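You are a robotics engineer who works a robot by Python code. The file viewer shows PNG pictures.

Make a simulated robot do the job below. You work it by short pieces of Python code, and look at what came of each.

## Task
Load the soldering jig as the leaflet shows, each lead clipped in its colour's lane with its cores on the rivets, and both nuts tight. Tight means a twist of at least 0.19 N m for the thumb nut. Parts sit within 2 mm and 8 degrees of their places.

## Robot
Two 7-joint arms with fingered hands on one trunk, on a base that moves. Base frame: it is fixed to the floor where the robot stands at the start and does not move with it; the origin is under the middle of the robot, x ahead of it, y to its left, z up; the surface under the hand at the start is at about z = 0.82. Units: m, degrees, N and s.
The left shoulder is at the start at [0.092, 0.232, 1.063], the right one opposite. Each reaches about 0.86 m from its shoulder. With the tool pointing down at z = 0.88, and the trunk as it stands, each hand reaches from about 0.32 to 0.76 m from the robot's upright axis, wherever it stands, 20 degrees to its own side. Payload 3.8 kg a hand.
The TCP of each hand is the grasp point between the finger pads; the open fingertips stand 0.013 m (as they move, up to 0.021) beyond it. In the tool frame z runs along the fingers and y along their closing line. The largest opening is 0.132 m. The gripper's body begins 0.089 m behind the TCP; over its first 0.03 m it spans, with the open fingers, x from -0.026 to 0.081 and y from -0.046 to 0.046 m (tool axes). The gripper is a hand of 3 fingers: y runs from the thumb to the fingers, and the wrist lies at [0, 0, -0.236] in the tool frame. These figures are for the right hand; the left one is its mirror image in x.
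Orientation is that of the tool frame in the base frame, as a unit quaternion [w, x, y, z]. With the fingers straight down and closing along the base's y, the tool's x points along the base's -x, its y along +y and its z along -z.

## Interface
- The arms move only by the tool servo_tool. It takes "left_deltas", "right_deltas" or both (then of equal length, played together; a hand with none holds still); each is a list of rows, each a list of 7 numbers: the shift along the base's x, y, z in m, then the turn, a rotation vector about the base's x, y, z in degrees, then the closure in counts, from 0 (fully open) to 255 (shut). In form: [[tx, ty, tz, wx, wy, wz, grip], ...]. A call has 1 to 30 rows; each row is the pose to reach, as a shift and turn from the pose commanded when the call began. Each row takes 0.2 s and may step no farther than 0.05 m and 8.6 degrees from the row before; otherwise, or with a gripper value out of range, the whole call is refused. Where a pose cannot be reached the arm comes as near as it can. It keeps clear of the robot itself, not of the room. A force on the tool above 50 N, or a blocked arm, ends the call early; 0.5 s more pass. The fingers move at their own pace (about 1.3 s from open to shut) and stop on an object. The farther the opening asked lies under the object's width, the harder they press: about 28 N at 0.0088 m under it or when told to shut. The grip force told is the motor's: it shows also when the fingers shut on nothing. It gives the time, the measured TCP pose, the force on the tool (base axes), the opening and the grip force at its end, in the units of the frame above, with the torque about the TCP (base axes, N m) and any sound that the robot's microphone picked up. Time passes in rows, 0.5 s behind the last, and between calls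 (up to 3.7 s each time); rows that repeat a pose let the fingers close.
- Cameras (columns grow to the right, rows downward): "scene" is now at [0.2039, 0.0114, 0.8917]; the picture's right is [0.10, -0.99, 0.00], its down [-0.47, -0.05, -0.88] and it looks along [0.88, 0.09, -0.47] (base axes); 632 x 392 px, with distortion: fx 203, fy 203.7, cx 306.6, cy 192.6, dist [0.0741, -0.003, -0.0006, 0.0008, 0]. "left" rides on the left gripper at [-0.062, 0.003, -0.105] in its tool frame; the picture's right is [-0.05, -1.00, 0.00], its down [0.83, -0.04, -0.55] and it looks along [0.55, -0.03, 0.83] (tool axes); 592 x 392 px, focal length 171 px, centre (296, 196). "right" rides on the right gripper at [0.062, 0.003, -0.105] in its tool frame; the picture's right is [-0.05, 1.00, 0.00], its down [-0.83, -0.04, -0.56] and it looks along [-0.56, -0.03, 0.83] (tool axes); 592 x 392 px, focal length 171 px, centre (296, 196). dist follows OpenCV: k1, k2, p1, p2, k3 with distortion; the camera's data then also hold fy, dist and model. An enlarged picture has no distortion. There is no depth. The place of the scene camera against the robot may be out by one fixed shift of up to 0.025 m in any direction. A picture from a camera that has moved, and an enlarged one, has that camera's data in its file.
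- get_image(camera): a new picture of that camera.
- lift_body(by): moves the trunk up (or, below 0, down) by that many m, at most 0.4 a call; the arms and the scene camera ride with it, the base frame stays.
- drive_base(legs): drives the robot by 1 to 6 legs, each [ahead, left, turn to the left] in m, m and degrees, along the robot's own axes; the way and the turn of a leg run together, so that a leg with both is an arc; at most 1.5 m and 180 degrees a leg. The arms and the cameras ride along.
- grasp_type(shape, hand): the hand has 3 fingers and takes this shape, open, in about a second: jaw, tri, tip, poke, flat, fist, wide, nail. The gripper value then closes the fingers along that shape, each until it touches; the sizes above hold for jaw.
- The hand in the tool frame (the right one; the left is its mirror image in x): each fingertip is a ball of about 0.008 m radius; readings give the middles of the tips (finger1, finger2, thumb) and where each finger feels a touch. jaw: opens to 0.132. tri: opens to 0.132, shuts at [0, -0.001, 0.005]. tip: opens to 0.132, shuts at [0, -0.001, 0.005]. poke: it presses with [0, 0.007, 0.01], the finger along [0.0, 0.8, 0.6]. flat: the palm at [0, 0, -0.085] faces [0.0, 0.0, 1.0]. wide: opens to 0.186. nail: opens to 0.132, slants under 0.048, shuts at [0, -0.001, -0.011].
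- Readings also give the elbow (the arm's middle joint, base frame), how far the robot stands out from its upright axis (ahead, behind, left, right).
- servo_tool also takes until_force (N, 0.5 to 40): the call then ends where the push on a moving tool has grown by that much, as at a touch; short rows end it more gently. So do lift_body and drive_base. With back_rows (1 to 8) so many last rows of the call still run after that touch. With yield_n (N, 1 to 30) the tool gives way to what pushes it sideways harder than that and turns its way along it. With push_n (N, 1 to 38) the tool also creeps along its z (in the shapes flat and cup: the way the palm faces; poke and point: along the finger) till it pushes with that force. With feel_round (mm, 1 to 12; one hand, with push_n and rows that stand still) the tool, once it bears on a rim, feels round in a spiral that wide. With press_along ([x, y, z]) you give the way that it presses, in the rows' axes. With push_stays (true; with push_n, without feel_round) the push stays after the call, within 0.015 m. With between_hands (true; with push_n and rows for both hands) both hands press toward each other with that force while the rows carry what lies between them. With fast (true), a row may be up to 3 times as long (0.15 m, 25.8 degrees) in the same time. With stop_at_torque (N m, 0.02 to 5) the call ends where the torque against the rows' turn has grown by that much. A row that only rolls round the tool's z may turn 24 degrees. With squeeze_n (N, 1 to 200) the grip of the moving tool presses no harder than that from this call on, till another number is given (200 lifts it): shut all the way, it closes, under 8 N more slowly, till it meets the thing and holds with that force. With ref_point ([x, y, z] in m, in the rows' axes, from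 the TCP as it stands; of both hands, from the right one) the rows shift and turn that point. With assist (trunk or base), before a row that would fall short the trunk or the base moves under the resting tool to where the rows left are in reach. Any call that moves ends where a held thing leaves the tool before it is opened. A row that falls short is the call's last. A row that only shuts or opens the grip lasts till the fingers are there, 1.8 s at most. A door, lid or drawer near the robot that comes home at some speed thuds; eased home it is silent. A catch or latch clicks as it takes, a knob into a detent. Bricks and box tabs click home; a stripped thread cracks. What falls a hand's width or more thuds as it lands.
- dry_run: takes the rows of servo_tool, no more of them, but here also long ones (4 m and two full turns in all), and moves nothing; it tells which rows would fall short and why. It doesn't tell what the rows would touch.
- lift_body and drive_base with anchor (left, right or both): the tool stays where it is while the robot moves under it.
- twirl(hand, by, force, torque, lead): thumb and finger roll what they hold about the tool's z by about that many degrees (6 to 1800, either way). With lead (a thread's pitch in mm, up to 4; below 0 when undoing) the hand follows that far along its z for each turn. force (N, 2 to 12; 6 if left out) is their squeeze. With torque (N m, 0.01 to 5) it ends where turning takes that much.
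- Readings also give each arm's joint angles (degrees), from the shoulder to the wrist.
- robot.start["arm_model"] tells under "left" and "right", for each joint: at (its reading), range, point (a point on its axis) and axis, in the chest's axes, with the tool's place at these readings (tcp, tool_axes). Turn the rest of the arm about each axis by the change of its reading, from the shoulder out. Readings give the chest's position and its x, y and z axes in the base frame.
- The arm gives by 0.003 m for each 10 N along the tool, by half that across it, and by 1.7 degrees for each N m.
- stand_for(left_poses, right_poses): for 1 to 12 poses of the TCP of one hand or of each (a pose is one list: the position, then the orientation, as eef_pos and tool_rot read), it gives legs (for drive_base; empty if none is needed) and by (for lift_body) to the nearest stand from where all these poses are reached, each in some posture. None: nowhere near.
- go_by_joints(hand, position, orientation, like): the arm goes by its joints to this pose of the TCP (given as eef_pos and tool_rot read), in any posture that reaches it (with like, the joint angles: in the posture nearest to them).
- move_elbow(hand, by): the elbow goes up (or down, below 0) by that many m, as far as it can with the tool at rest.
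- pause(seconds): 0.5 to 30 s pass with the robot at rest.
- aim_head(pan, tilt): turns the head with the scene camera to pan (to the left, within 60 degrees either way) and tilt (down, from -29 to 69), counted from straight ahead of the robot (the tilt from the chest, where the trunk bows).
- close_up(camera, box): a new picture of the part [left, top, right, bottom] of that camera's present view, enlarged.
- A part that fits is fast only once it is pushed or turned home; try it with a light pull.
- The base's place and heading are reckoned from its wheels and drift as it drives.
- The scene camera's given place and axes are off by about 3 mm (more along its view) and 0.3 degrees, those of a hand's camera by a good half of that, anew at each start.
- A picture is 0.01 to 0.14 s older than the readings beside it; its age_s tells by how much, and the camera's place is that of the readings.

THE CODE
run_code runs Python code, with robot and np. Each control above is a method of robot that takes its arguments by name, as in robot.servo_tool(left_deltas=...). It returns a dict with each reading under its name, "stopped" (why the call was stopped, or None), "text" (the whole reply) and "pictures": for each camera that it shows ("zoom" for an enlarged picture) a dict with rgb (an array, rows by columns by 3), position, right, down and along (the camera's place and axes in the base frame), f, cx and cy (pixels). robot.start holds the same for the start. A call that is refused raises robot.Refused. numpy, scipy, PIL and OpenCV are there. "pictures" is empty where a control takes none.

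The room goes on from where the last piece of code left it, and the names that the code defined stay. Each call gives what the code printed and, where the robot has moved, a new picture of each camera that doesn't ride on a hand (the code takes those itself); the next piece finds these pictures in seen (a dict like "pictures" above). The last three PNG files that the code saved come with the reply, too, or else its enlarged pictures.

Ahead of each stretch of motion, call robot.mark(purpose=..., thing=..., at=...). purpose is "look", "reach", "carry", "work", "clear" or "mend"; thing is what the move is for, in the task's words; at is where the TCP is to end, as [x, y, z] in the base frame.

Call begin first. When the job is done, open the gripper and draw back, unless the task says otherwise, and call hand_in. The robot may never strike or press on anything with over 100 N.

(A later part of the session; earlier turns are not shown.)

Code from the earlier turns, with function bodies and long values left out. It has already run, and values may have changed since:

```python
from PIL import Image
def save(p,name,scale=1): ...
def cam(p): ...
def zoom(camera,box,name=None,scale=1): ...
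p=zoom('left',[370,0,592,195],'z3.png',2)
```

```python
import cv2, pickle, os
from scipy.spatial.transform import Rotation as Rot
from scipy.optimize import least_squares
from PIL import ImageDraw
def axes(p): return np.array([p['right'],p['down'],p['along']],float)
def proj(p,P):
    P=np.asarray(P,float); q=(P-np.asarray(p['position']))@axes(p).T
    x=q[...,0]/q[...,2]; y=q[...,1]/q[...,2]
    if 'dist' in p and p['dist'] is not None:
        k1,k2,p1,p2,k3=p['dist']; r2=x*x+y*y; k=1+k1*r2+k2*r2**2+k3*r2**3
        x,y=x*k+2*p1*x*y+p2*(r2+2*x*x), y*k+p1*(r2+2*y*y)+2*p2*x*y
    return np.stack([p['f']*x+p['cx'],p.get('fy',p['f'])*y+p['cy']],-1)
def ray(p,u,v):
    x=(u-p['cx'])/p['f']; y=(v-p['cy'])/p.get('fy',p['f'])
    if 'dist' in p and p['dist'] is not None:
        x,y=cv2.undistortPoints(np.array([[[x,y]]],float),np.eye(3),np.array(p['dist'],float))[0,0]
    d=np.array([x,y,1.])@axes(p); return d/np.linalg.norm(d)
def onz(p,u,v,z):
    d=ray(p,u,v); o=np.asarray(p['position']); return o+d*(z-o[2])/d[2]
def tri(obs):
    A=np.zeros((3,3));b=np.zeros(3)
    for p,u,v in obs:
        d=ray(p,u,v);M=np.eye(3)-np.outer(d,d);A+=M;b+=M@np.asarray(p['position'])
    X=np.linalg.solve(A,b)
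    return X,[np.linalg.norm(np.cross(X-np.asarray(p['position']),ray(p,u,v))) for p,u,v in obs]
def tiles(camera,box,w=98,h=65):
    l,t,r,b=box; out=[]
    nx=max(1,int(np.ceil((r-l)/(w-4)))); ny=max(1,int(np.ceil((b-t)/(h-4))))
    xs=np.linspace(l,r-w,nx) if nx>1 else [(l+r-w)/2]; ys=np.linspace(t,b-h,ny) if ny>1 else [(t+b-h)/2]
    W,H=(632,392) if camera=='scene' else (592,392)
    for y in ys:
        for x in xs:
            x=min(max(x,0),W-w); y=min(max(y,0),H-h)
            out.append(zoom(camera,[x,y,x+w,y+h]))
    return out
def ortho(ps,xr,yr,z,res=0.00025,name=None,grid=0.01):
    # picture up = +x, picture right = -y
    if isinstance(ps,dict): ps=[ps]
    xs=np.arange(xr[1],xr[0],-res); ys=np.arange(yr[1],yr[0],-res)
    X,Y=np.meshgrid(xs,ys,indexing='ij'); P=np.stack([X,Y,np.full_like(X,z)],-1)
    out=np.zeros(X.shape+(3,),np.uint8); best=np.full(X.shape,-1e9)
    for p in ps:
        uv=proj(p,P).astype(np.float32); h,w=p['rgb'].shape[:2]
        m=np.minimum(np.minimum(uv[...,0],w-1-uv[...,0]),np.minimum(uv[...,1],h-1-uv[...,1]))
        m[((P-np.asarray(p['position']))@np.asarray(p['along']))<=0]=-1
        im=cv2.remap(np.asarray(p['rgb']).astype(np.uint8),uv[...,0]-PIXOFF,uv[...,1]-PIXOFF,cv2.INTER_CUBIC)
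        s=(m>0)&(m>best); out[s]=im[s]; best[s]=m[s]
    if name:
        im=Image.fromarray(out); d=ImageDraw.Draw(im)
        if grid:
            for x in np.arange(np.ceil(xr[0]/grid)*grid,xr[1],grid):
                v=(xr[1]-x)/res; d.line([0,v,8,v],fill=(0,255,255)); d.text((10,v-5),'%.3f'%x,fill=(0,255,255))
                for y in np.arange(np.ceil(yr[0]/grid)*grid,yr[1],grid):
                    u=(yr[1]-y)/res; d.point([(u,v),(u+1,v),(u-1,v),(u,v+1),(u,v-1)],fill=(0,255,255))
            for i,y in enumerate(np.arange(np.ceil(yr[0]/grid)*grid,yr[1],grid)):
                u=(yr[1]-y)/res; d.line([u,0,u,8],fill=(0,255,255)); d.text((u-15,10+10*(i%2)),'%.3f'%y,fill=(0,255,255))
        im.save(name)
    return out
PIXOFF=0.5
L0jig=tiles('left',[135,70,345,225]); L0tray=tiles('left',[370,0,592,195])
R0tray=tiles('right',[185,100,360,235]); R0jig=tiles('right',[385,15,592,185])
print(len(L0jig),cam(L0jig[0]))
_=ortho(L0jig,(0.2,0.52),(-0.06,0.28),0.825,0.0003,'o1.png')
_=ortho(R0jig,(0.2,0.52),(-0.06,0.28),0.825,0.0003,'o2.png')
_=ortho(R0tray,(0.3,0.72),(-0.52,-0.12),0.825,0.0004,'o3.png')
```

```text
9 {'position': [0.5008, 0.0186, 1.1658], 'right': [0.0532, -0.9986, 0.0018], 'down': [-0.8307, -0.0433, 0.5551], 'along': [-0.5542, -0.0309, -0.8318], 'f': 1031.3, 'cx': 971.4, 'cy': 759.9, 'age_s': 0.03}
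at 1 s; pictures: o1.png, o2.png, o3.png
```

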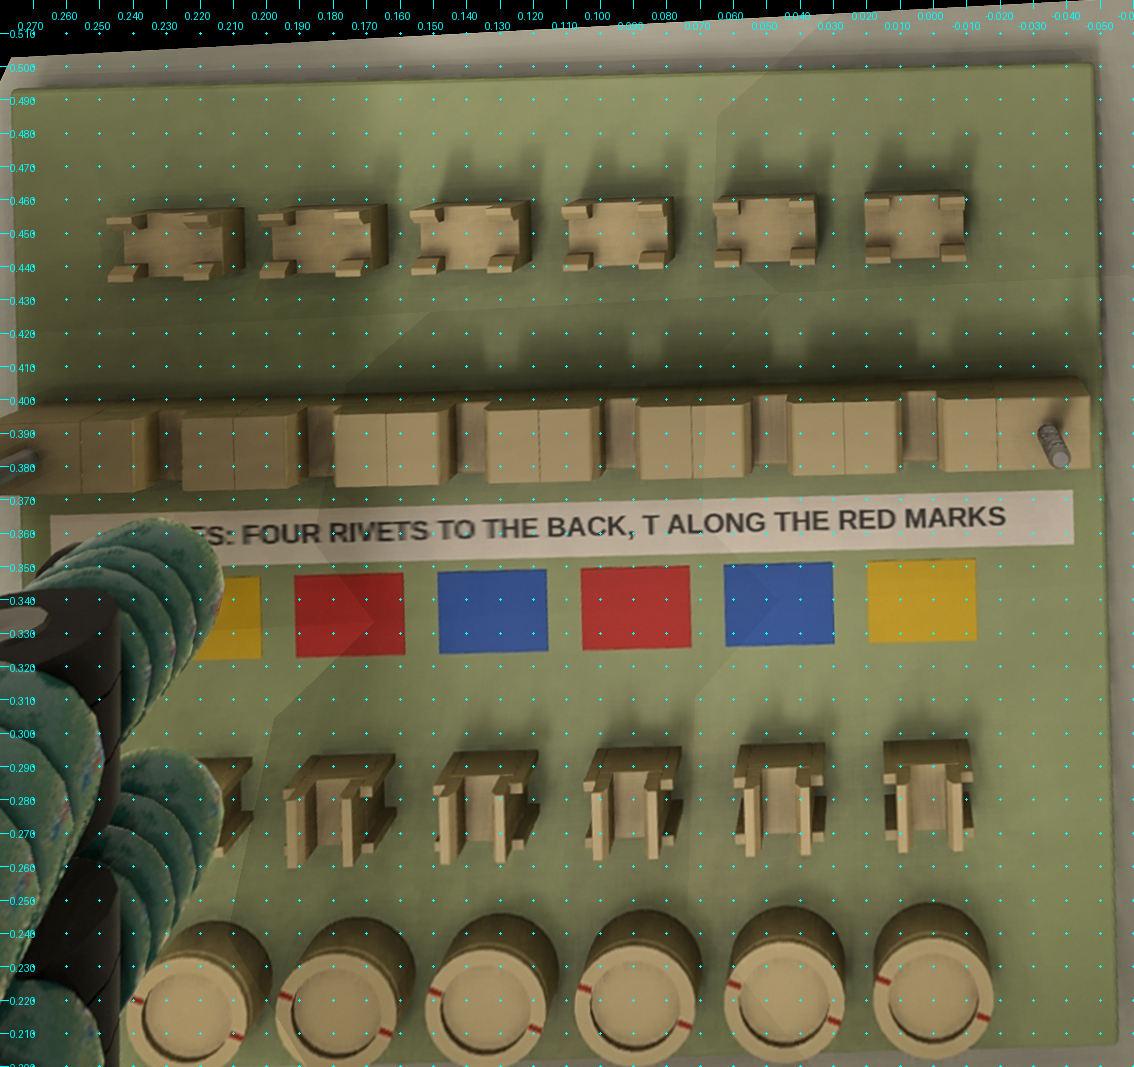

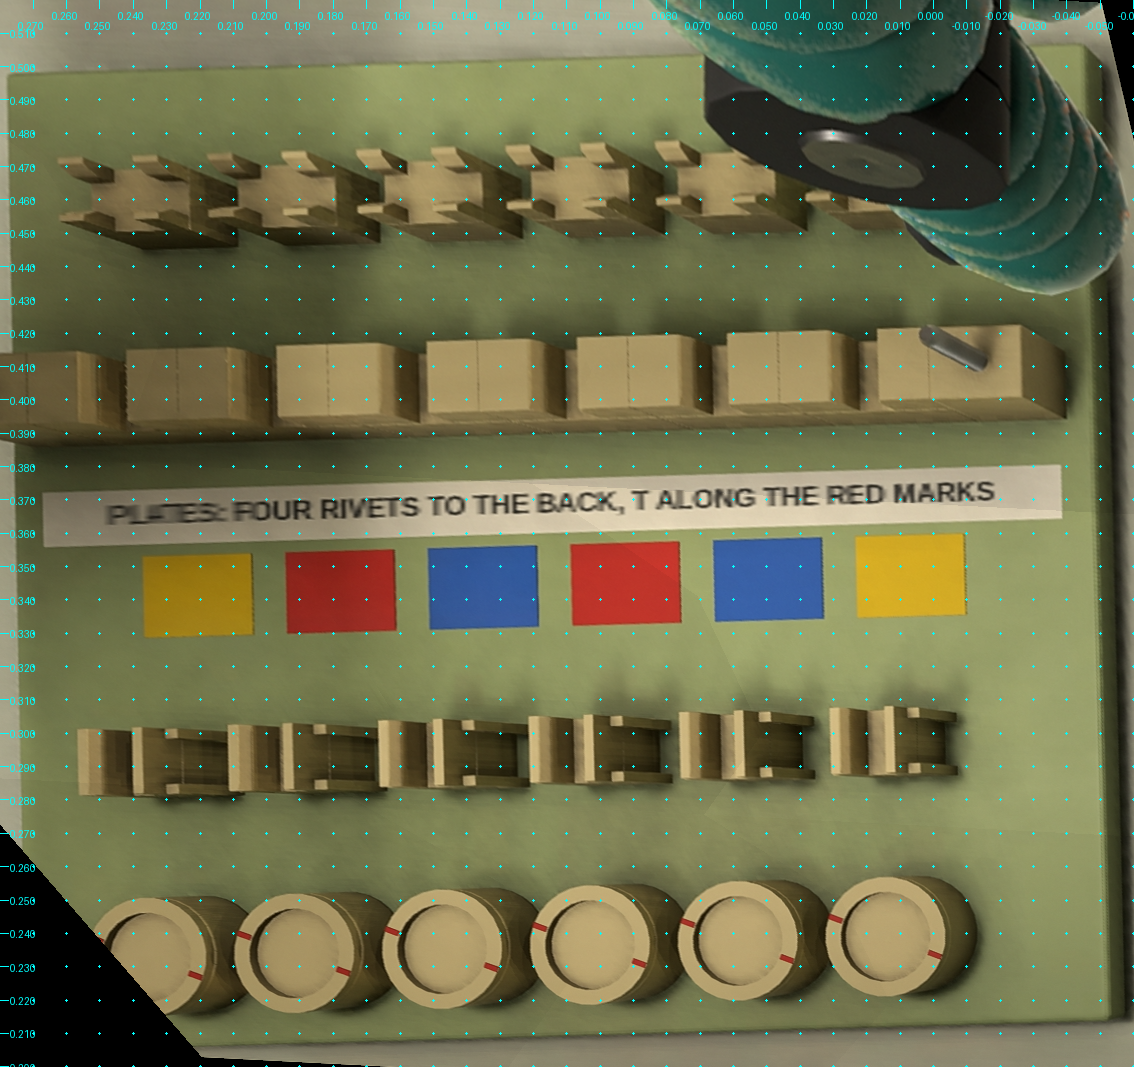

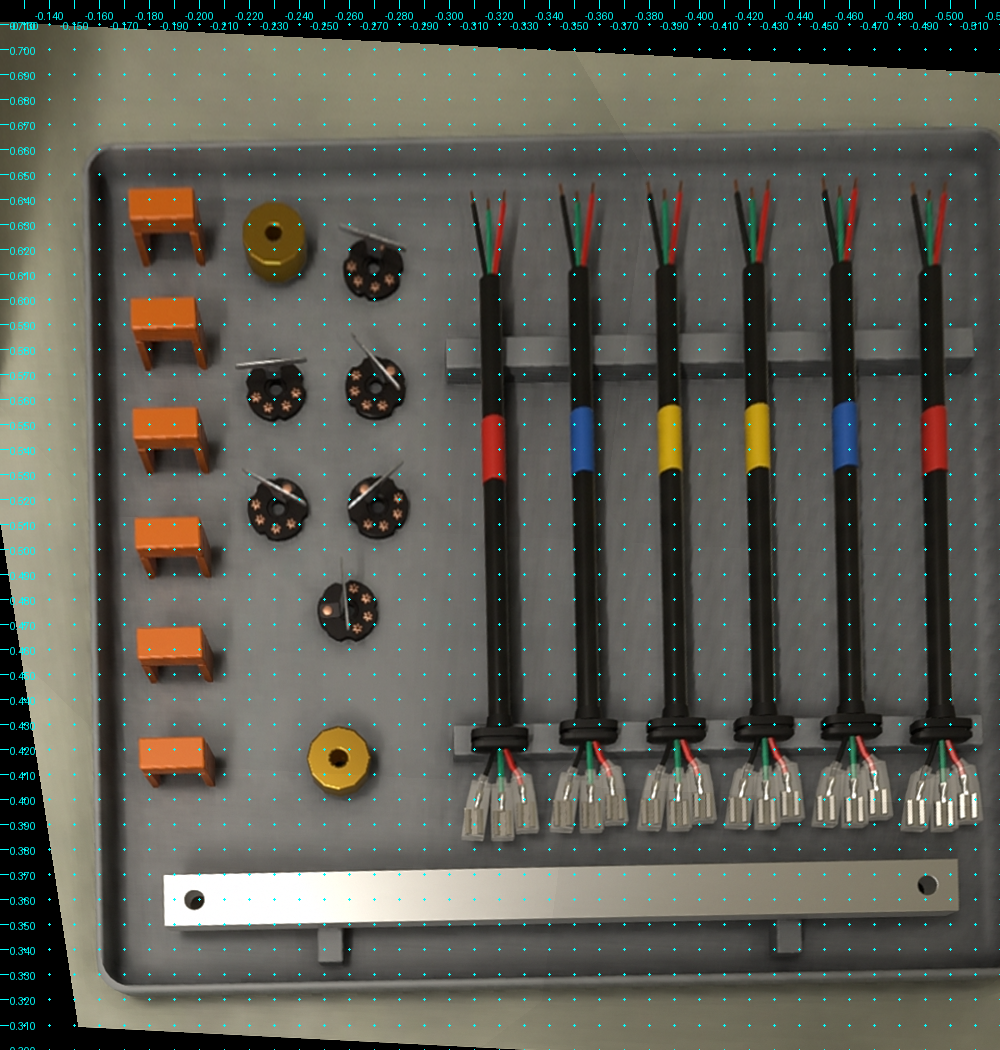

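```python
import time
def zoom_at(camera,P,w=None,name=None,scale=2):
    p0=robot.get_image(camera=camera)['pictures'][camera]
    u,v=proj(p0,P); H,W=p0['rgb'].shape[:2]
    w=w or W/6; h=w*H/W
    l=min(max(u-w/2,0),W-w); t=min(max(v-h/2,0),H-h)
    return zoom(camera,[l,t,l+w,t+h],name,scale)
za=zoom_at('left',[0.54,-0.24,0.83],name='z1.png')
zb=zoom_at('right',[0.54,-0.24,0.83],name='z2.png',w=70)
zc=zoom_at('scene',[0.5,-0.22,0.83],name='z3.png',w=140)
```

```text
at 1 s; pictures: z1.png, z2.png, z3.png
```

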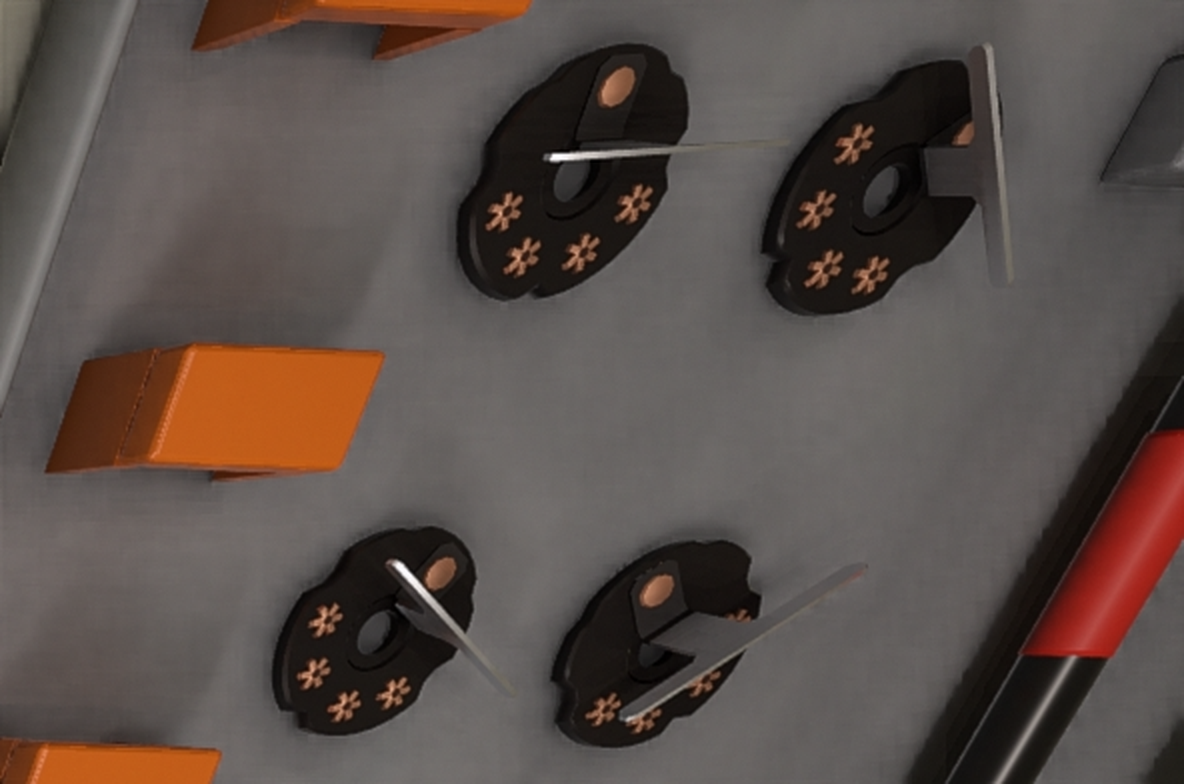

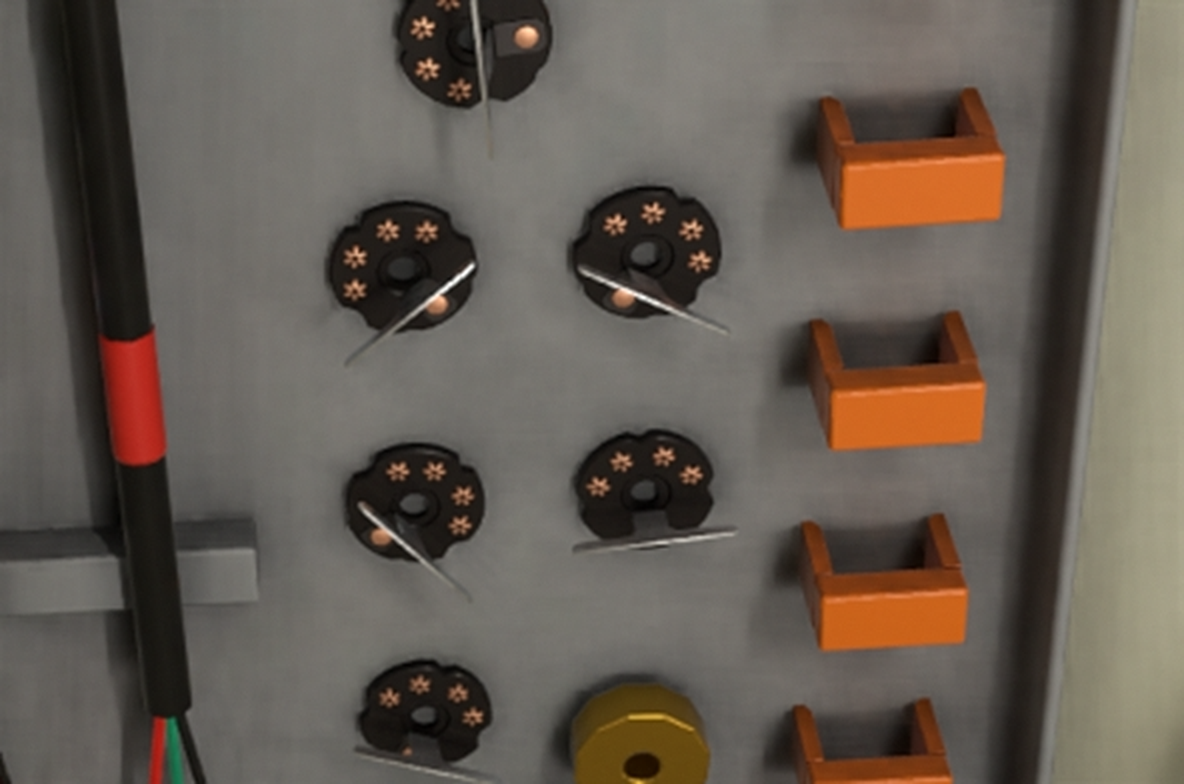

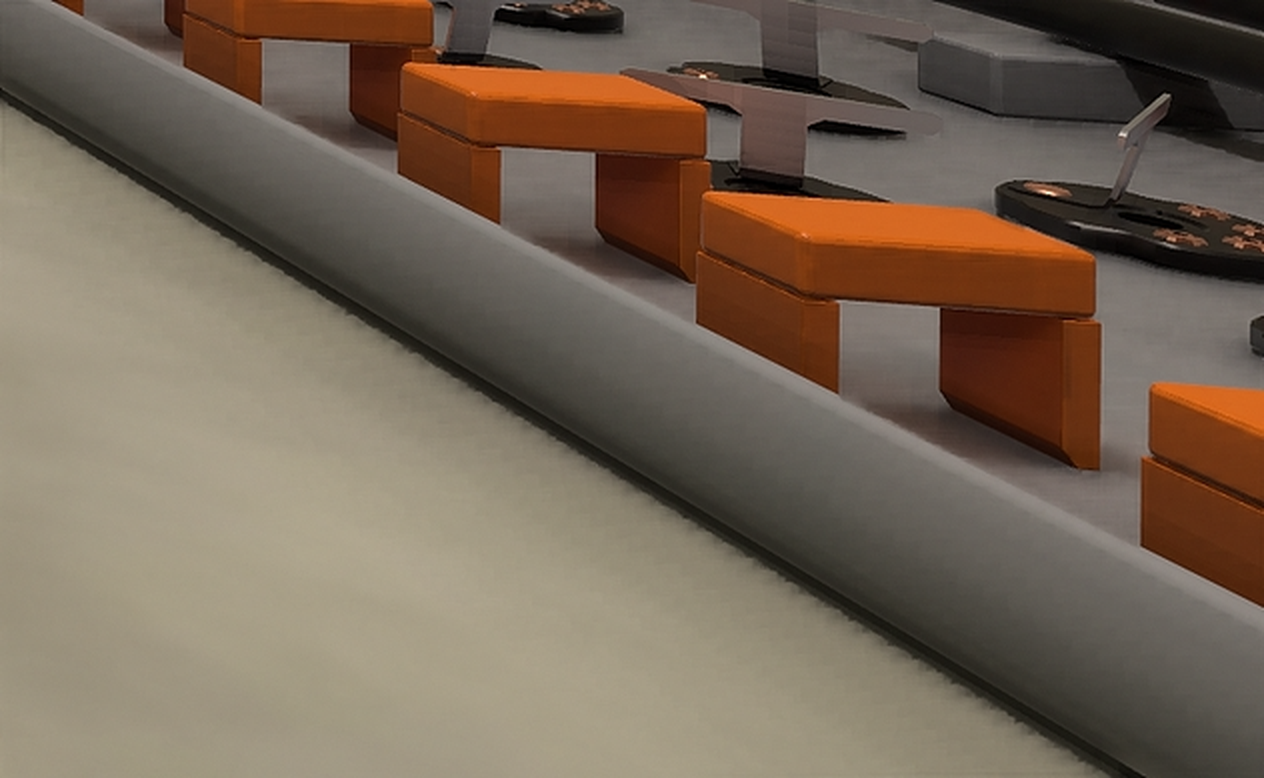

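```python
S1=tiles('scene',[0,225,632,392],w=105,h=65)
print(len(S1)); print({k:v for k,v in L0jig[0].items() if k!='rgb'})
pickle.dump(dict(L0jig=L0jig,L0tray=L0tray,R0tray=R0tray,R0jig=R0jig,S1=S1,S0=robot.start['pictures']['scene']),open('v0.pkl','wb'))
a=ortho(L0tray,(0.45,0.6),(-0.3,-0.17),0.825,0.00015,'o1.png')
b=ortho(R0tray,(0.45,0.6),(-0.3,-0.17),0.825,0.00015,'o2.png')
save(robot.start['pictures']['scene'],'s0.png',2)
```

```text
21
{'position': array([0.5008, 0.0186, 1.1658]), 'right': array([ 0.0532, -0.9986,  0.0018]), 'down': array([-0.8307, -0.0433,  0.5551]), 'along': array([-0.5542, -0.0309, -0.8318]), 'f': 1031.3, 'cx': 971.4, 'cy': 759.9, 'age_s': 0.03}
at 1 s; pictures: o1.png, o2.png, s0.png
```

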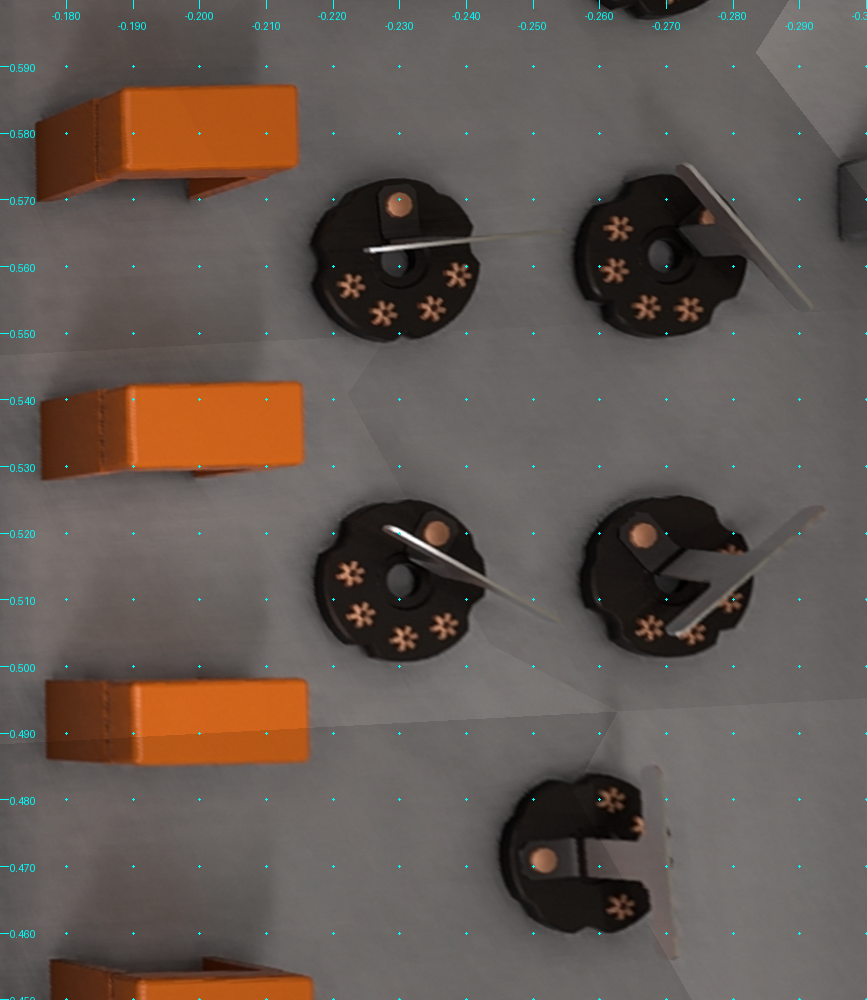

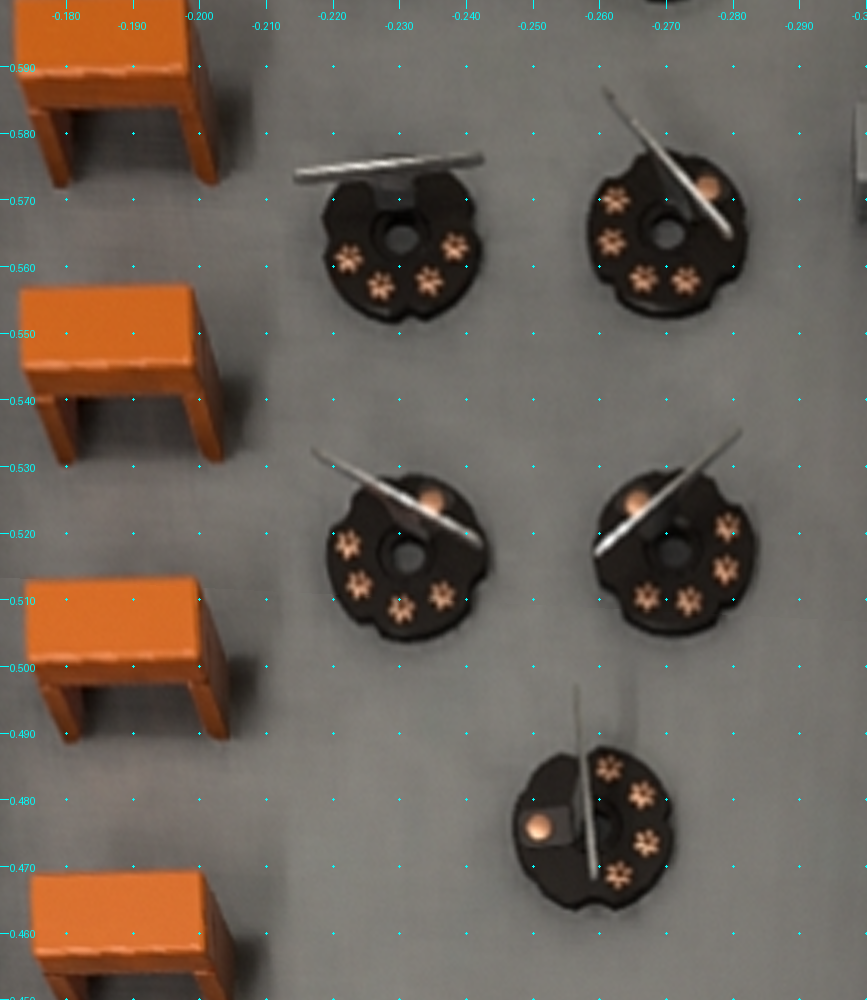

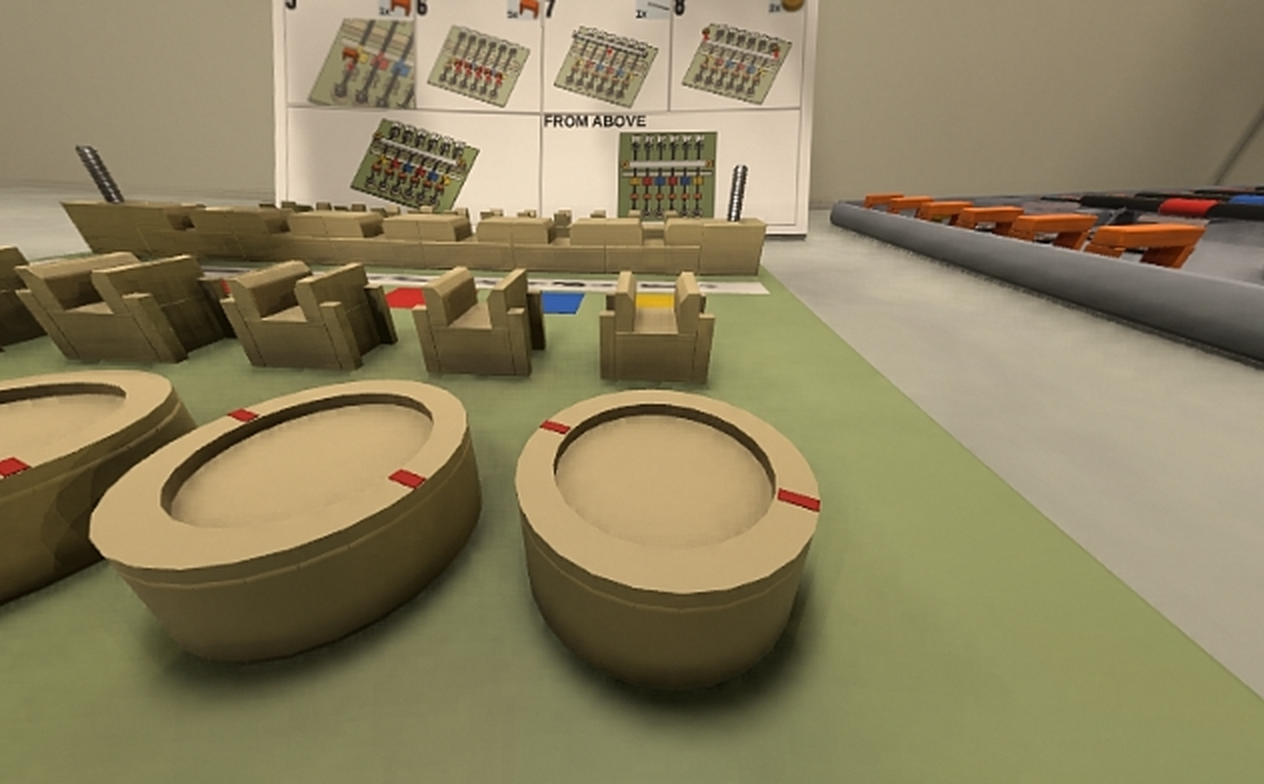

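```python
R0=np.diag([-1.,1,-1])
def Rz(a): return Rot.from_euler('z',a,degrees=True).as_matrix()
def toolR(psi,lean=0,leandir=0):
    # psi: yaw from the start orientation; lean: hand body leans toward heading leandir
    b=np.array([np.cos(np.radians(leandir)),np.sin(np.radians(leandir)),0])
    return Rot.from_rotvec(np.radians(lean)*np.cross([0,0,1],b)).as_matrix()@Rz(psi)@R0
def quat(R): q=Rot.from_matrix(R).as_quat(); return [float(q[3]),float(q[0]),float(q[1]),float(q[2])]
def q2R(q): return Rot.from_quat([q[1],q[2],q[3],q[0]]).as_matrix()
def pose(P,R): return [float(v) for v in P]+quat(R)
poses=[pose([0.612,-0.27,0.842],toolR(75,13,165)),pose([0.232,0.218,0.863],toolR(250,13,-20)),pose([0.238,0.003,0.863],toolR(250,13,-20)),
 pose([0.52,-0.494,0.84],toolR(0)),pose([0.62,-0.19,0.84],toolR(0)),pose([0.615,-0.23,0.835],toolR(0)),pose([0.395,0.26,0.87],toolR(90)),
 pose([0.286,0.22,0.86],toolR(0)),pose([0.29,0.004,0.86],toolR(0)),pose([0.35,0.22,0.86],toolR(180)),pose([0.36,-0.345,0.84],toolR(90)),pose([0.40,0.115,0.87],toolR(90))]
print(robot.stand_for(right_poses=poses))
for i,ps in enumerate(poses):
    r=robot.stand_for(right_poses=[ps]); print(i,{k:v for k,v in r.items() if k in('legs','by')})
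```

```text
{'stopped': None, 'text': 'legs: [[0.0, 0.0, 15.0]]\nby: 0.1', 'legs': [[0.0, 0.0, 15.0]], 'by': 0.1, 'pictures': {}}
0 {'legs': [], 'by': 0.0}
1 {'legs': [], 'by': 0.0}
2 {'legs': [], 'by': 0.0}
3 {'legs': [[0.0, -0.075, 0.0]], 'by': 0.0}
4 {'legs': [[0.0, 0.0, 15.0]], 'by': 0.0}
5 {'legs': [[0.0, 0.0, 15.0]], 'by': 0.0}
6 {'legs': [[0.075, 0.15, 0.0]], 'by': 0.1}
7 {'legs': [[0.0, 0.075, 0.0]], 'by': 0.0}
8 {'legs': [], 'by': 0.0}
9 {'legs': [[0.0, 0.075, 0.0]], 'by': 0.0}
10 {'legs': [], 'by': 0.0}
11 {'legs': [[0.075, 0.0, 0.0]], 'by': 0.1}
at 1 s; pictures: scene
```

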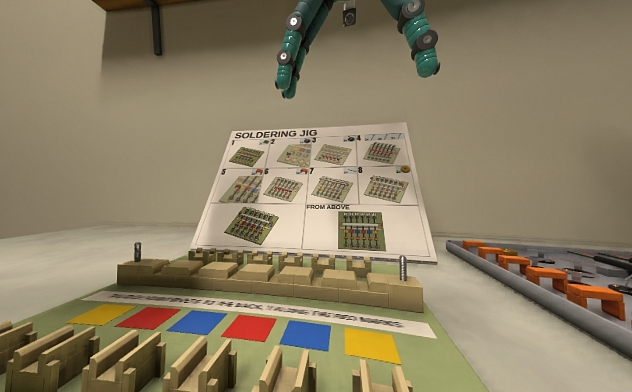

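```python
def rowto(P0,Rc,P,R,g):
    return [float(v) for v in (np.asarray(P)-P0)]+[float(v) for v in Rot.from_matrix(R@Rc.T).as_rotvec(degrees=True)]+[g]
st=robot.start
PR=np.array(st['right_eef_pos']);RR=q2R(st['right_tool_rot']);PL=np.array(st['left_eef_pos']);RL=q2R(st['left_tool_rot'])
def emu(stand,seq,leftpark=([0.25,0.45,1.05],-90)):
    bx,by,h=stand; M=Rz(-h); rows=[];lrows=[]
    lp=rowto(PL,RL,leftpark[0],toolR(leftpark[1]+180),0)
    for P,R in seq:
        rows.append(rowto(PR,RR,M@(np.array(P)-[bx,by,0]),M@R,200)); lrows.append(lp)
    t=time.time(); r=robot.dry_run(right_deltas=rows,left_deltas=lrows); print(stand,round(time.time()-t,1),r['text'])
seqA=[([0.5,-0.27,0.95],toolR(50)),([0.612,-0.27,0.842],toolR(75,13,165)),([0.55,-0.25,0.92],toolR(75,13,165)),([0.4,0,0.93],toolR(160)),([0.232,0.218,0.90],toolR(250,13,-20)),([0.232,0.218,0.863],toolR(250,13,-20)),([0.238,0.003,0.863],toolR(250,13,-20)),
([0.4,-0.2,0.93],toolR(120)),([0.52,-0.494,0.84],toolR(0)),([0.4,-0.1,0.93],toolR(90)),([0.35,0.22,0.86],toolR(180)),([0.35,0.0,0.86],toolR(180))]
seqB=[([0.62,-0.19,0.84],toolR(0)),([0.29,0.004,0.86],toolR(0)),([0.286,0.22,0.86],toolR(0)),([0.286,0.22,0.86],toolR(90)),([0.29,0.004,0.86],toolR(90)),([0.62,-0.19,0.84],toolR(90)),([0.36,-0.345,0.84],toolR(90)),([0.40,0.115,0.87],toolR(90)),([0.395,0.26,0.87],toolR(90))]
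for s in [(-0.08,0,20),(-0.10,0,20),(-0.10,-0.02,30)]:
    emu(s,seqA); emu(s,seqB)
```

```text
(-0.08, 0, 20) 3.4 right hand would fall short: row 5, 6, 7, 8, 9, 10, 11, 12 (row 5: joint 2 at its end (1 is at the shoulder); short by 0.266 m and 258.0 degrees; another posture of the arm reaches the last pose; with assist the robot looks for a place from which the rows are in reach)
left fingertips at the last pose, as now bent (base frame): [[0.176, 0.462, 1.045], [0.176, 0.438, 1.045], [0.325, 0.45, 1.046]]
right fingertips at the last pose, as now bent (base frame): [[0.39, -0.221, 0.855], [0.368, -0.213, 0.855], [0.43, -0.077, 0.855]]
(-0.08, 0, 20) 1.5 right hand would fall short: row 2, 3, 4, 5, 8, 9 (row 2: joint 2, 7 at its end (1 is at the shoulder); short by 0.082 m and 0.0 degrees; another posture of the arm reaches the last pose; with assist the robot looks for a place from which the rows are in reach)
left fingertips at the last pose, as now bent (base frame): [[0.176, 0.462, 1.045], [0.176, 0.438, 1.045], [0.325, 0.45, 1.046]]
right fingertips at the last pose, as now bent (base frame): [[0.462, 0.096, 0.865], [0.47, 0.118, 0.865], [0.606, 0.056, 0.865]]
(-0.1, 0, 20) 3.2 right hand would fall short: row 5, 6, 7, 8, 9, 10, 11, 12 (row 5: joint 2 at its end (1 is at the shoulder); short by 0.269 m and 261.0 degrees; another posture of the arm reaches the last pose; with assist the robot looks for a place from which the rows are in reach)
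left fingertips at the last pose, as now bent (base frame): [[0.176, 0.462, 1.045], [0.176, 0.438, 1.045], [0.325, 0.45, 1.046]]
right fingertips at the last pose, as now bent (base frame): [[0.409, -0.228, 0.855], [0.386, -0.22, 0.855], [0.449, -0.084, 0.855]]
(-0.1, 0, 20) 1.6 right hand would fall short: row 2, 3, 4, 5, 8, 9 (row 2: joint 2, 7 at its end (1 is at the shoulder); short by 0.069 m and 0.0 degrees; another posture of the arm reaches the last pose; with assist the robot looks for a place from which the rows are in reach)
left fingertips at the last pose, as now bent (base frame): [[0.176, 0.462, 1.045], [0.176, 0.438, 1.045], [0.325, 0.45, 1.046]]
right fingertips at the last pose, as now bent (base frame): [[0.481, 0.089, 0.865], [0.489, 0.111, 0.865], [0.625, 0.049, 0.865]]
(-0.1, -0.02, 30) 2.8 right hand would fall short: row 5, 6, 7, 8 (row 5: joint 1, 7 at its end (1 is at the shoulder); short by 0.109 m and 106.0 degrees; another posture of the arm reaches the last pose; with assist the robot looks for a place from which the rows are in reach)
left fingertips at the last pose, as now bent (base frame): [[0.176, 0.462, 1.045], [0.176, 0.438, 1.045], [0.325, 0.45, 1.046]]
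right fingertips at the last pose, as now bent (base frame): [[0.373, -0.278, 0.855], [0.352, -0.266, 0.855], [0.437, -0.143, 0.855]]
(-0.1, -0.02, 30) 1.7 right hand would fall short: row 2, 3, 4, 5, 8, 9 (row 2: joint 2, 7 at its end (1 is at the shoulder); short by 0.067 m and 0.0 degrees; another posture of the arm reaches the last pose; with assist the robot looks for a place from which the rows are in reach)
left fingertips at the last pose, as now bent (base frame): [[0.176, 0.462, 1.045], [0.176, 0.438, 1.045], [0.325, 0.45, 1.046]]
right fingertips at the last pose, as now bent (base frame): [[0.499, 0.021, 0.865], [0.511, 0.042, 0.865], [0.634, -0.043, 0.865]]
at 1 s; pictures: scene
```

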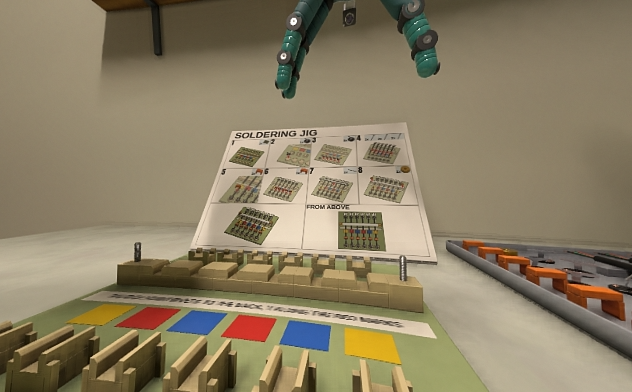

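```python
AM=robot.start['arm_model']
CH0=(np.array(st['chest position']),np.array(st['chest axes']))
def fk(side,q,chest=None,full=False):
    m=AM[side]; c,A=chest or CH0
    R=np.eye(3);t=np.zeros(3);pts=[];axs=[]
    for i in range(7):
        p=np.array(m['point'][i]);a=np.array(m['axis'][i]);a=a/np.linalg.norm(a)
        pts.append(c+(R@p+t)@A);axs.append((R@a)@A)
        Ri=Rot.from_rotvec(a*np.radians(q[i]-m['at'][i])).as_matrix()
        t=R@(p-Ri@p)+t;R=R@Ri
    P=c+(R@np.array(m['tcp'])+t)@A; Rt=A.T@R@np.array(m['tool_axes']).T
    return (P,Rt,np.array(pts),np.array(axs)) if full else (P,Rt)
def ik(side,P,R,q0,chest=None,iters=60,null=0.0):
    q=np.array(q0,float); rg=np.array(AM[side]['range'])
    for it in range(iters):
        p,r,pts,axs=fk(side,q,chest,True)
        e=np.r_[P-p,0.3*Rot.from_matrix(R@r.T).as_rotvec()]
        J=np.vstack([np.cross(axs,p-pts).T,0.3*axs.T])
        Ji=J.T@np.linalg.inv(J@J.T+1e-4*np.eye(6))
        dq=Ji@e
        if null:
            s=(q-rg.mean(1))/(np.ptp(rg,axis=1)/2); dq+=(np.eye(7)-Ji@J)@(-null*s**5)*(it<iters-8)
        n=np.abs(dq).max()
        if n>0.3: dq*=0.3/n
        q=np.clip(q+np.degrees(dq),rg[:,0],rg[:,1])
    return q,np.linalg.norm(e)
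print(fk('right',st['right_joint angles']))
rng=np.random.default_rng(0)
def sols(side,P,R,n=14,chest=None):
    rg=np.array(AM[side]['range']);out=[]
    for k in range(n):
        q,e=ik(side,np.array(P),R,rg[:,0]+rng.random(7)*np.ptp(rg,axis=1),chest,50,0.15)
        if e<1e-3 and not any(np.abs(q-o).max()<15 for o in out): out.append(q)
    return out
bx,by,h=-0.1,0,20; M=Rz(-h)
for P,R in [seqA[i] for i in (1,5,6,8,10)]+[seqB[i] for i in (0,1,2,8)]:
    print(P)
    for q in sols('right',M@(np.array(P)-[bx,by,0]),M@R):
        print('    ',np.round(q),np.round(fk('right',q,full=True)[2][3],2))
```

```text
(array([ 0.3340208 , -0.28645976,  1.12838125]), array([[-1.00000398e+00,  5.78960510e-04,  7.71575577e-04],
       [ 5.90957918e-04,  9.99999935e-01,  2.64168976e-04],
       [-7.71299391e-04,  2.33988831e-04, -1.00000409e+00]]))
[0.612, -0.27, 0.842]
     [  63.   73.   -9.   83.   62. -102. -134.] [ 0.25 -0.51  0.97]
     [-34. 135.  39.  75. -64.  58.  45.] [ 0.25 -0.47  1.17]
     [  74.   86.  -37.   84. -101.   87.   52.] [ 0.24 -0.52  1.04]
     [ -41.  132.   51.   75.  110.  -62. -133.] [ 0.25 -0.48  1.16]
     [112.  93. -90.  85. -87.  72.  53.] [ 0.24 -0.52  1.12]
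[0.232, 0.218, 0.863]
     [ 145.   34. -104.  100.  -52.   58.  -59.] [ 0.38 -0.22  1.21]
     [118.  32. -70. 100. 102. -85. 134.] [ 0.42 -0.24  1.07]
     [122.  33. -76. 100. -74.  80. -47.] [ 0.42 -0.24  1.09]
[0.238, 0.003, 0.863]
     [107.  70. -63. 137. 108. -83. 131.] [ 0.34 -0.44  1.08]
     [-32. 145.  70. 129. 122. -61. 114.] [ 0.28 -0.42  1.2 ]
     [121.  73. -80. 137. 110. -74. 128.] [ 0.33 -0.44  1.13]
     [102.  68. -57. 137. -73.  87. -47.] [ 0.34 -0.44  1.06]
[0.52, -0.494, 0.84]
     [114.  46. 105.  69.  89.  92.  20.] [ 0.38 -0.38  1.07]
     [101. 110. -92.  69. 113. -78. -91.] [ 0.15 -0.54  1.13]
     [-16. 134. -19.  63. -15.  62.  67.] [ 0.22 -0.48  1.19]
     [  27.   88.   18.   66. -100.  102.   92.] [ 0.14 -0.56  1.02]
     [ 88. 110. -79.  69. -66.  78.  89.] [ 0.15 -0.54  1.13]
     [ 19. 100.   6.  65.  99. -89. -88.] [ 0.14 -0.56  1.08]
[0.35, 0.22, 0.86]
     [127.  33. -83.  85. -79.  85.   9.] [ 0.41 -0.23  1.11]
[0.62, -0.19, 0.84]
     [ 99.  75. -61.  66.  90. -93. -56.] [ 0.32 -0.47  1.06]
     [110.  77. -83.  66. -79.  85. 124.] [ 0.32 -0.47  1.09]
[0.29, 0.004, 0.86]
     [113.  68. -69. 134.  99. -89.  22.] [ 0.35 -0.43  1.1 ]
     [ 111.   68.  -67.  134.  -81.   91. -158.] [ 0.35 -0.43  1.09]
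     [ 125.   70.  -83.  134.  -79.   81. -159.] [ 0.34 -0.42  1.14]
[0.286, 0.22, 0.86]
     [ 126.   31.  -79.   95.  -81.   87. -159.] [ 0.41 -0.22  1.11]
     [127.  31. -80.  95.  99. -86.  21.] [ 0.41 -0.22  1.11]
     [ 114.   27.  -63.   95.  -93.  101. -158.] [ 0.42 -0.22  1.04]
[0.395, 0.26, 0.87]
     [121.  23. -68.  64.  89. -97. -92.] [ 0.41 -0.19  1.07]
     [133.  25. -93.  65. -70.  82.  85.] [ 0.4  -0.18  1.14]
at 1 s; pictures: none, as the robot has not moved
```

```python
robot.mark(purpose="reach", thing="plates in the tray", at=[0.29,-0.155,1.128])
r=robot.drive_base(legs=[[-0.12,0.02,20]])
print(r['text'])
r=robot.aim_head(pan=-22,tilt=0)
last=r
print(r['head pan, tilt'], r['robot x, y, heading'])
for c in ('left','right'):
    p=robot.get_image(camera=c)['pictures'][c]; save(p,c+'.png',2); print(c,cam(p))
```

```text
time_s: 3.2
left_eef_pos: [0.286, 0.1643, 1.0601]
left_tool_rot: [0.001, -0.177, 0.984, 0.0]
left_force: [-0.1, 0.4, -0.1]
left_moment: [0.01, 0.01, 0.01]
left_grip_width: 0.132
left_grasp_force: 0.0
left_shape: jaw
left_fingertips: [[-0.0124, 0.0743, 0.0043], [0.012, 0.0729, 0.0045], [-0.0007, -0.0751, 0.0043]]
left_joint angles: [139.3, 46.6, -66.7, 92.7, -64.3, 106.1, -6.9]
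left_elbow: [0.1344, 0.4026, 1.2042]
right_eef_pos: [0.2907, -0.1566, 1.1274]
right_tool_rot: [0.001, -0.175, 0.985, 0.0]
right_force: [0.3, -0.4, 1.1]
right_moment: [0.05, 0.03, -0.02]
right_grip_width: 0.1319
right_grasp_force: 0.1
right_shape: jaw
right_fingertips: [[0.012, 0.0741, 0.0046], [-0.0116, 0.0736, 0.0046], [-0.0007, -0.0754, 0.0035]]
right_joint angles: [39.7, 136.3, 25.5, 106.8, -35.9, 103.3, 131.6]
right_elbow: [0.1432, -0.3972, 1.2712]
trunk travel left (down, up): [-0.35, 0.132]
robot x, y, heading: [-0.1215, -0.0021, 20.0]
stands out: [0.526, 0.28, 0.358, 0.542]
chest position: [-0.0786, 0.0141, 1.0477]
chest axes: [[0.8205, 0.3019, -0.4855], [-0.3455, 0.9384, -0.0002], [0.4555, 0.1679, 0.8742]]
head pan, tilt: [12.1, 0.0]
[-21.9, 0.1] [-0.1218, -0.0022, 20.0]
left {'position': [0.3425, 0.1876, 1.1657], 'right': [0.3963, -0.9181, 0.0001], 'down': [-0.7639, -0.3297, 0.5546], 'along': [-0.5092, -0.2198, -0.8321], 'f': 171.0, 'cx': 296.0, 'cy': 196.0, 'age_s': 0.034}
right {'position': [0.2313, -0.1739, 1.2334], 'right': [-0.2962, 0.9552, -0.0001], 'down': [0.7936, 0.2461, 0.5565], 'along': [0.5316, 0.1648, -0.8309], 'f': 171.0, 'cx': 296.0, 'cy': 196.0, 'age_s': 0.031}
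at 5 s; pictures: scene, left.png, right.png
```

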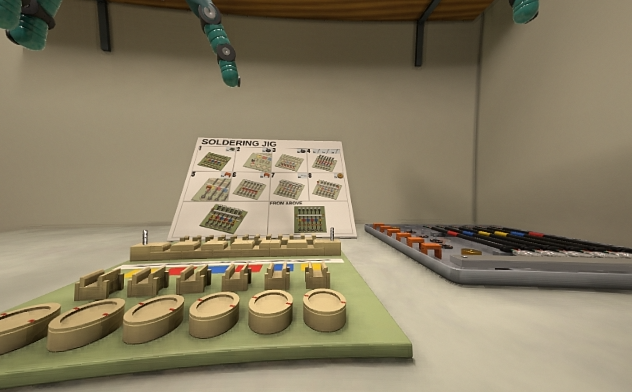

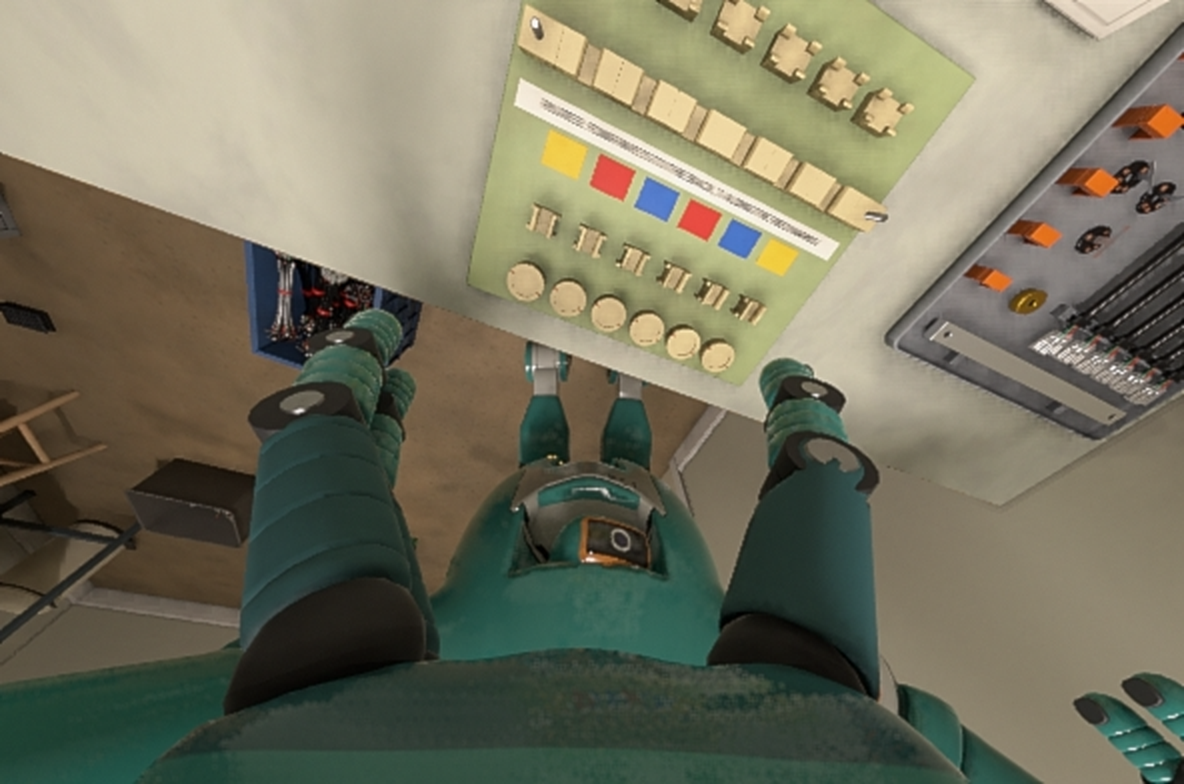

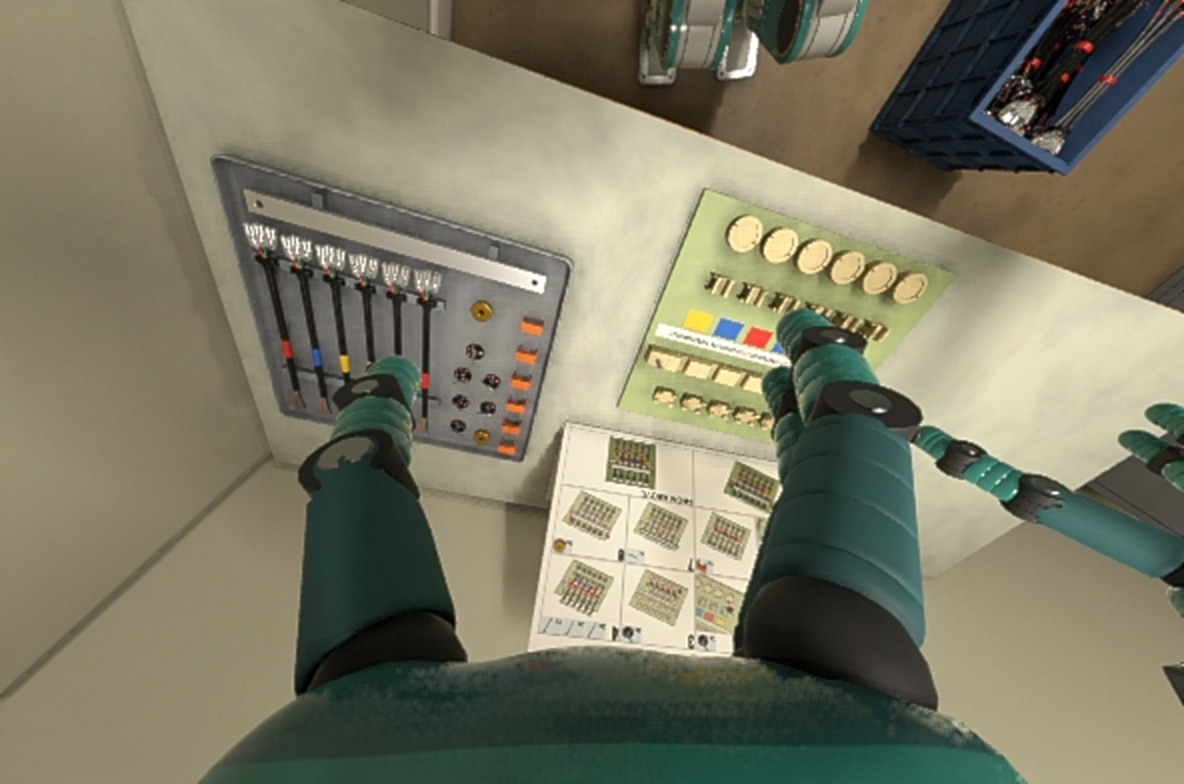

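```python
def cover(camera,pts,margin=6):
    p0=robot.get_image(camera=camera)['pictures'][camera]
    uv=proj(p0,np.array(pts)); H,W=p0['rgb'].shape[:2]
    l,t=np.maximum(uv.min(0)-margin,0); r_,b=np.minimum(uv.max(0)+margin,[W,H])
    w,h=(105,65) if camera=='scene' else (98,65)
    return tiles(camera,[l,t,r_,b],w,h)
JIGBOX=[[x,y,z] for x in (0.205,0.48) for y in (-0.05,0.28) for z in (0.83,0.87)]
TRAYBOX=[[x,y,z] for x in (0.33,0.65) for y in (-0.52,-0.17) for z in (0.82,0.84)]
L1=cover('left',JIGBOX)+cover('left',TRAYBOX)
R1=cover('right',JIGBOX)+cover('right',TRAYBOX)
S2=cover('scene',JIGBOX)+cover('scene',TRAYBOX)
print(len(L1),len(R1),len(S2),cam(S2[0]))
pickle.dump(dict(L1=L1,R1=R1,S2=S2),open('v1.pkl','wb'))
_=ortho(L1,(0.2,0.52),(-0.06,0.28),0.832,0.0003,'o1.png')
_=ortho(R1,(0.2,0.52),(-0.06,0.28),0.832,0.0003,'o2.png')
_=ortho(S2,(0.2,0.52),(-0.06,0.28),0.832,0.0003,'o3.png')
```

```text
24 18 21 {'position': [0.0799, 0.0261, 0.9489], 'right': [-0.0292, -0.9996, 0.0], 'down': [-0.0009, 0.0, -1.0], 'along': [0.9996, -0.0292, -0.0009], 'f': 1281.7, 'cx': 1771.9, 'cy': -194.1, 'age_s': 0.047}
at 5 s; pictures: o1.png, o2.png, o3.png
```

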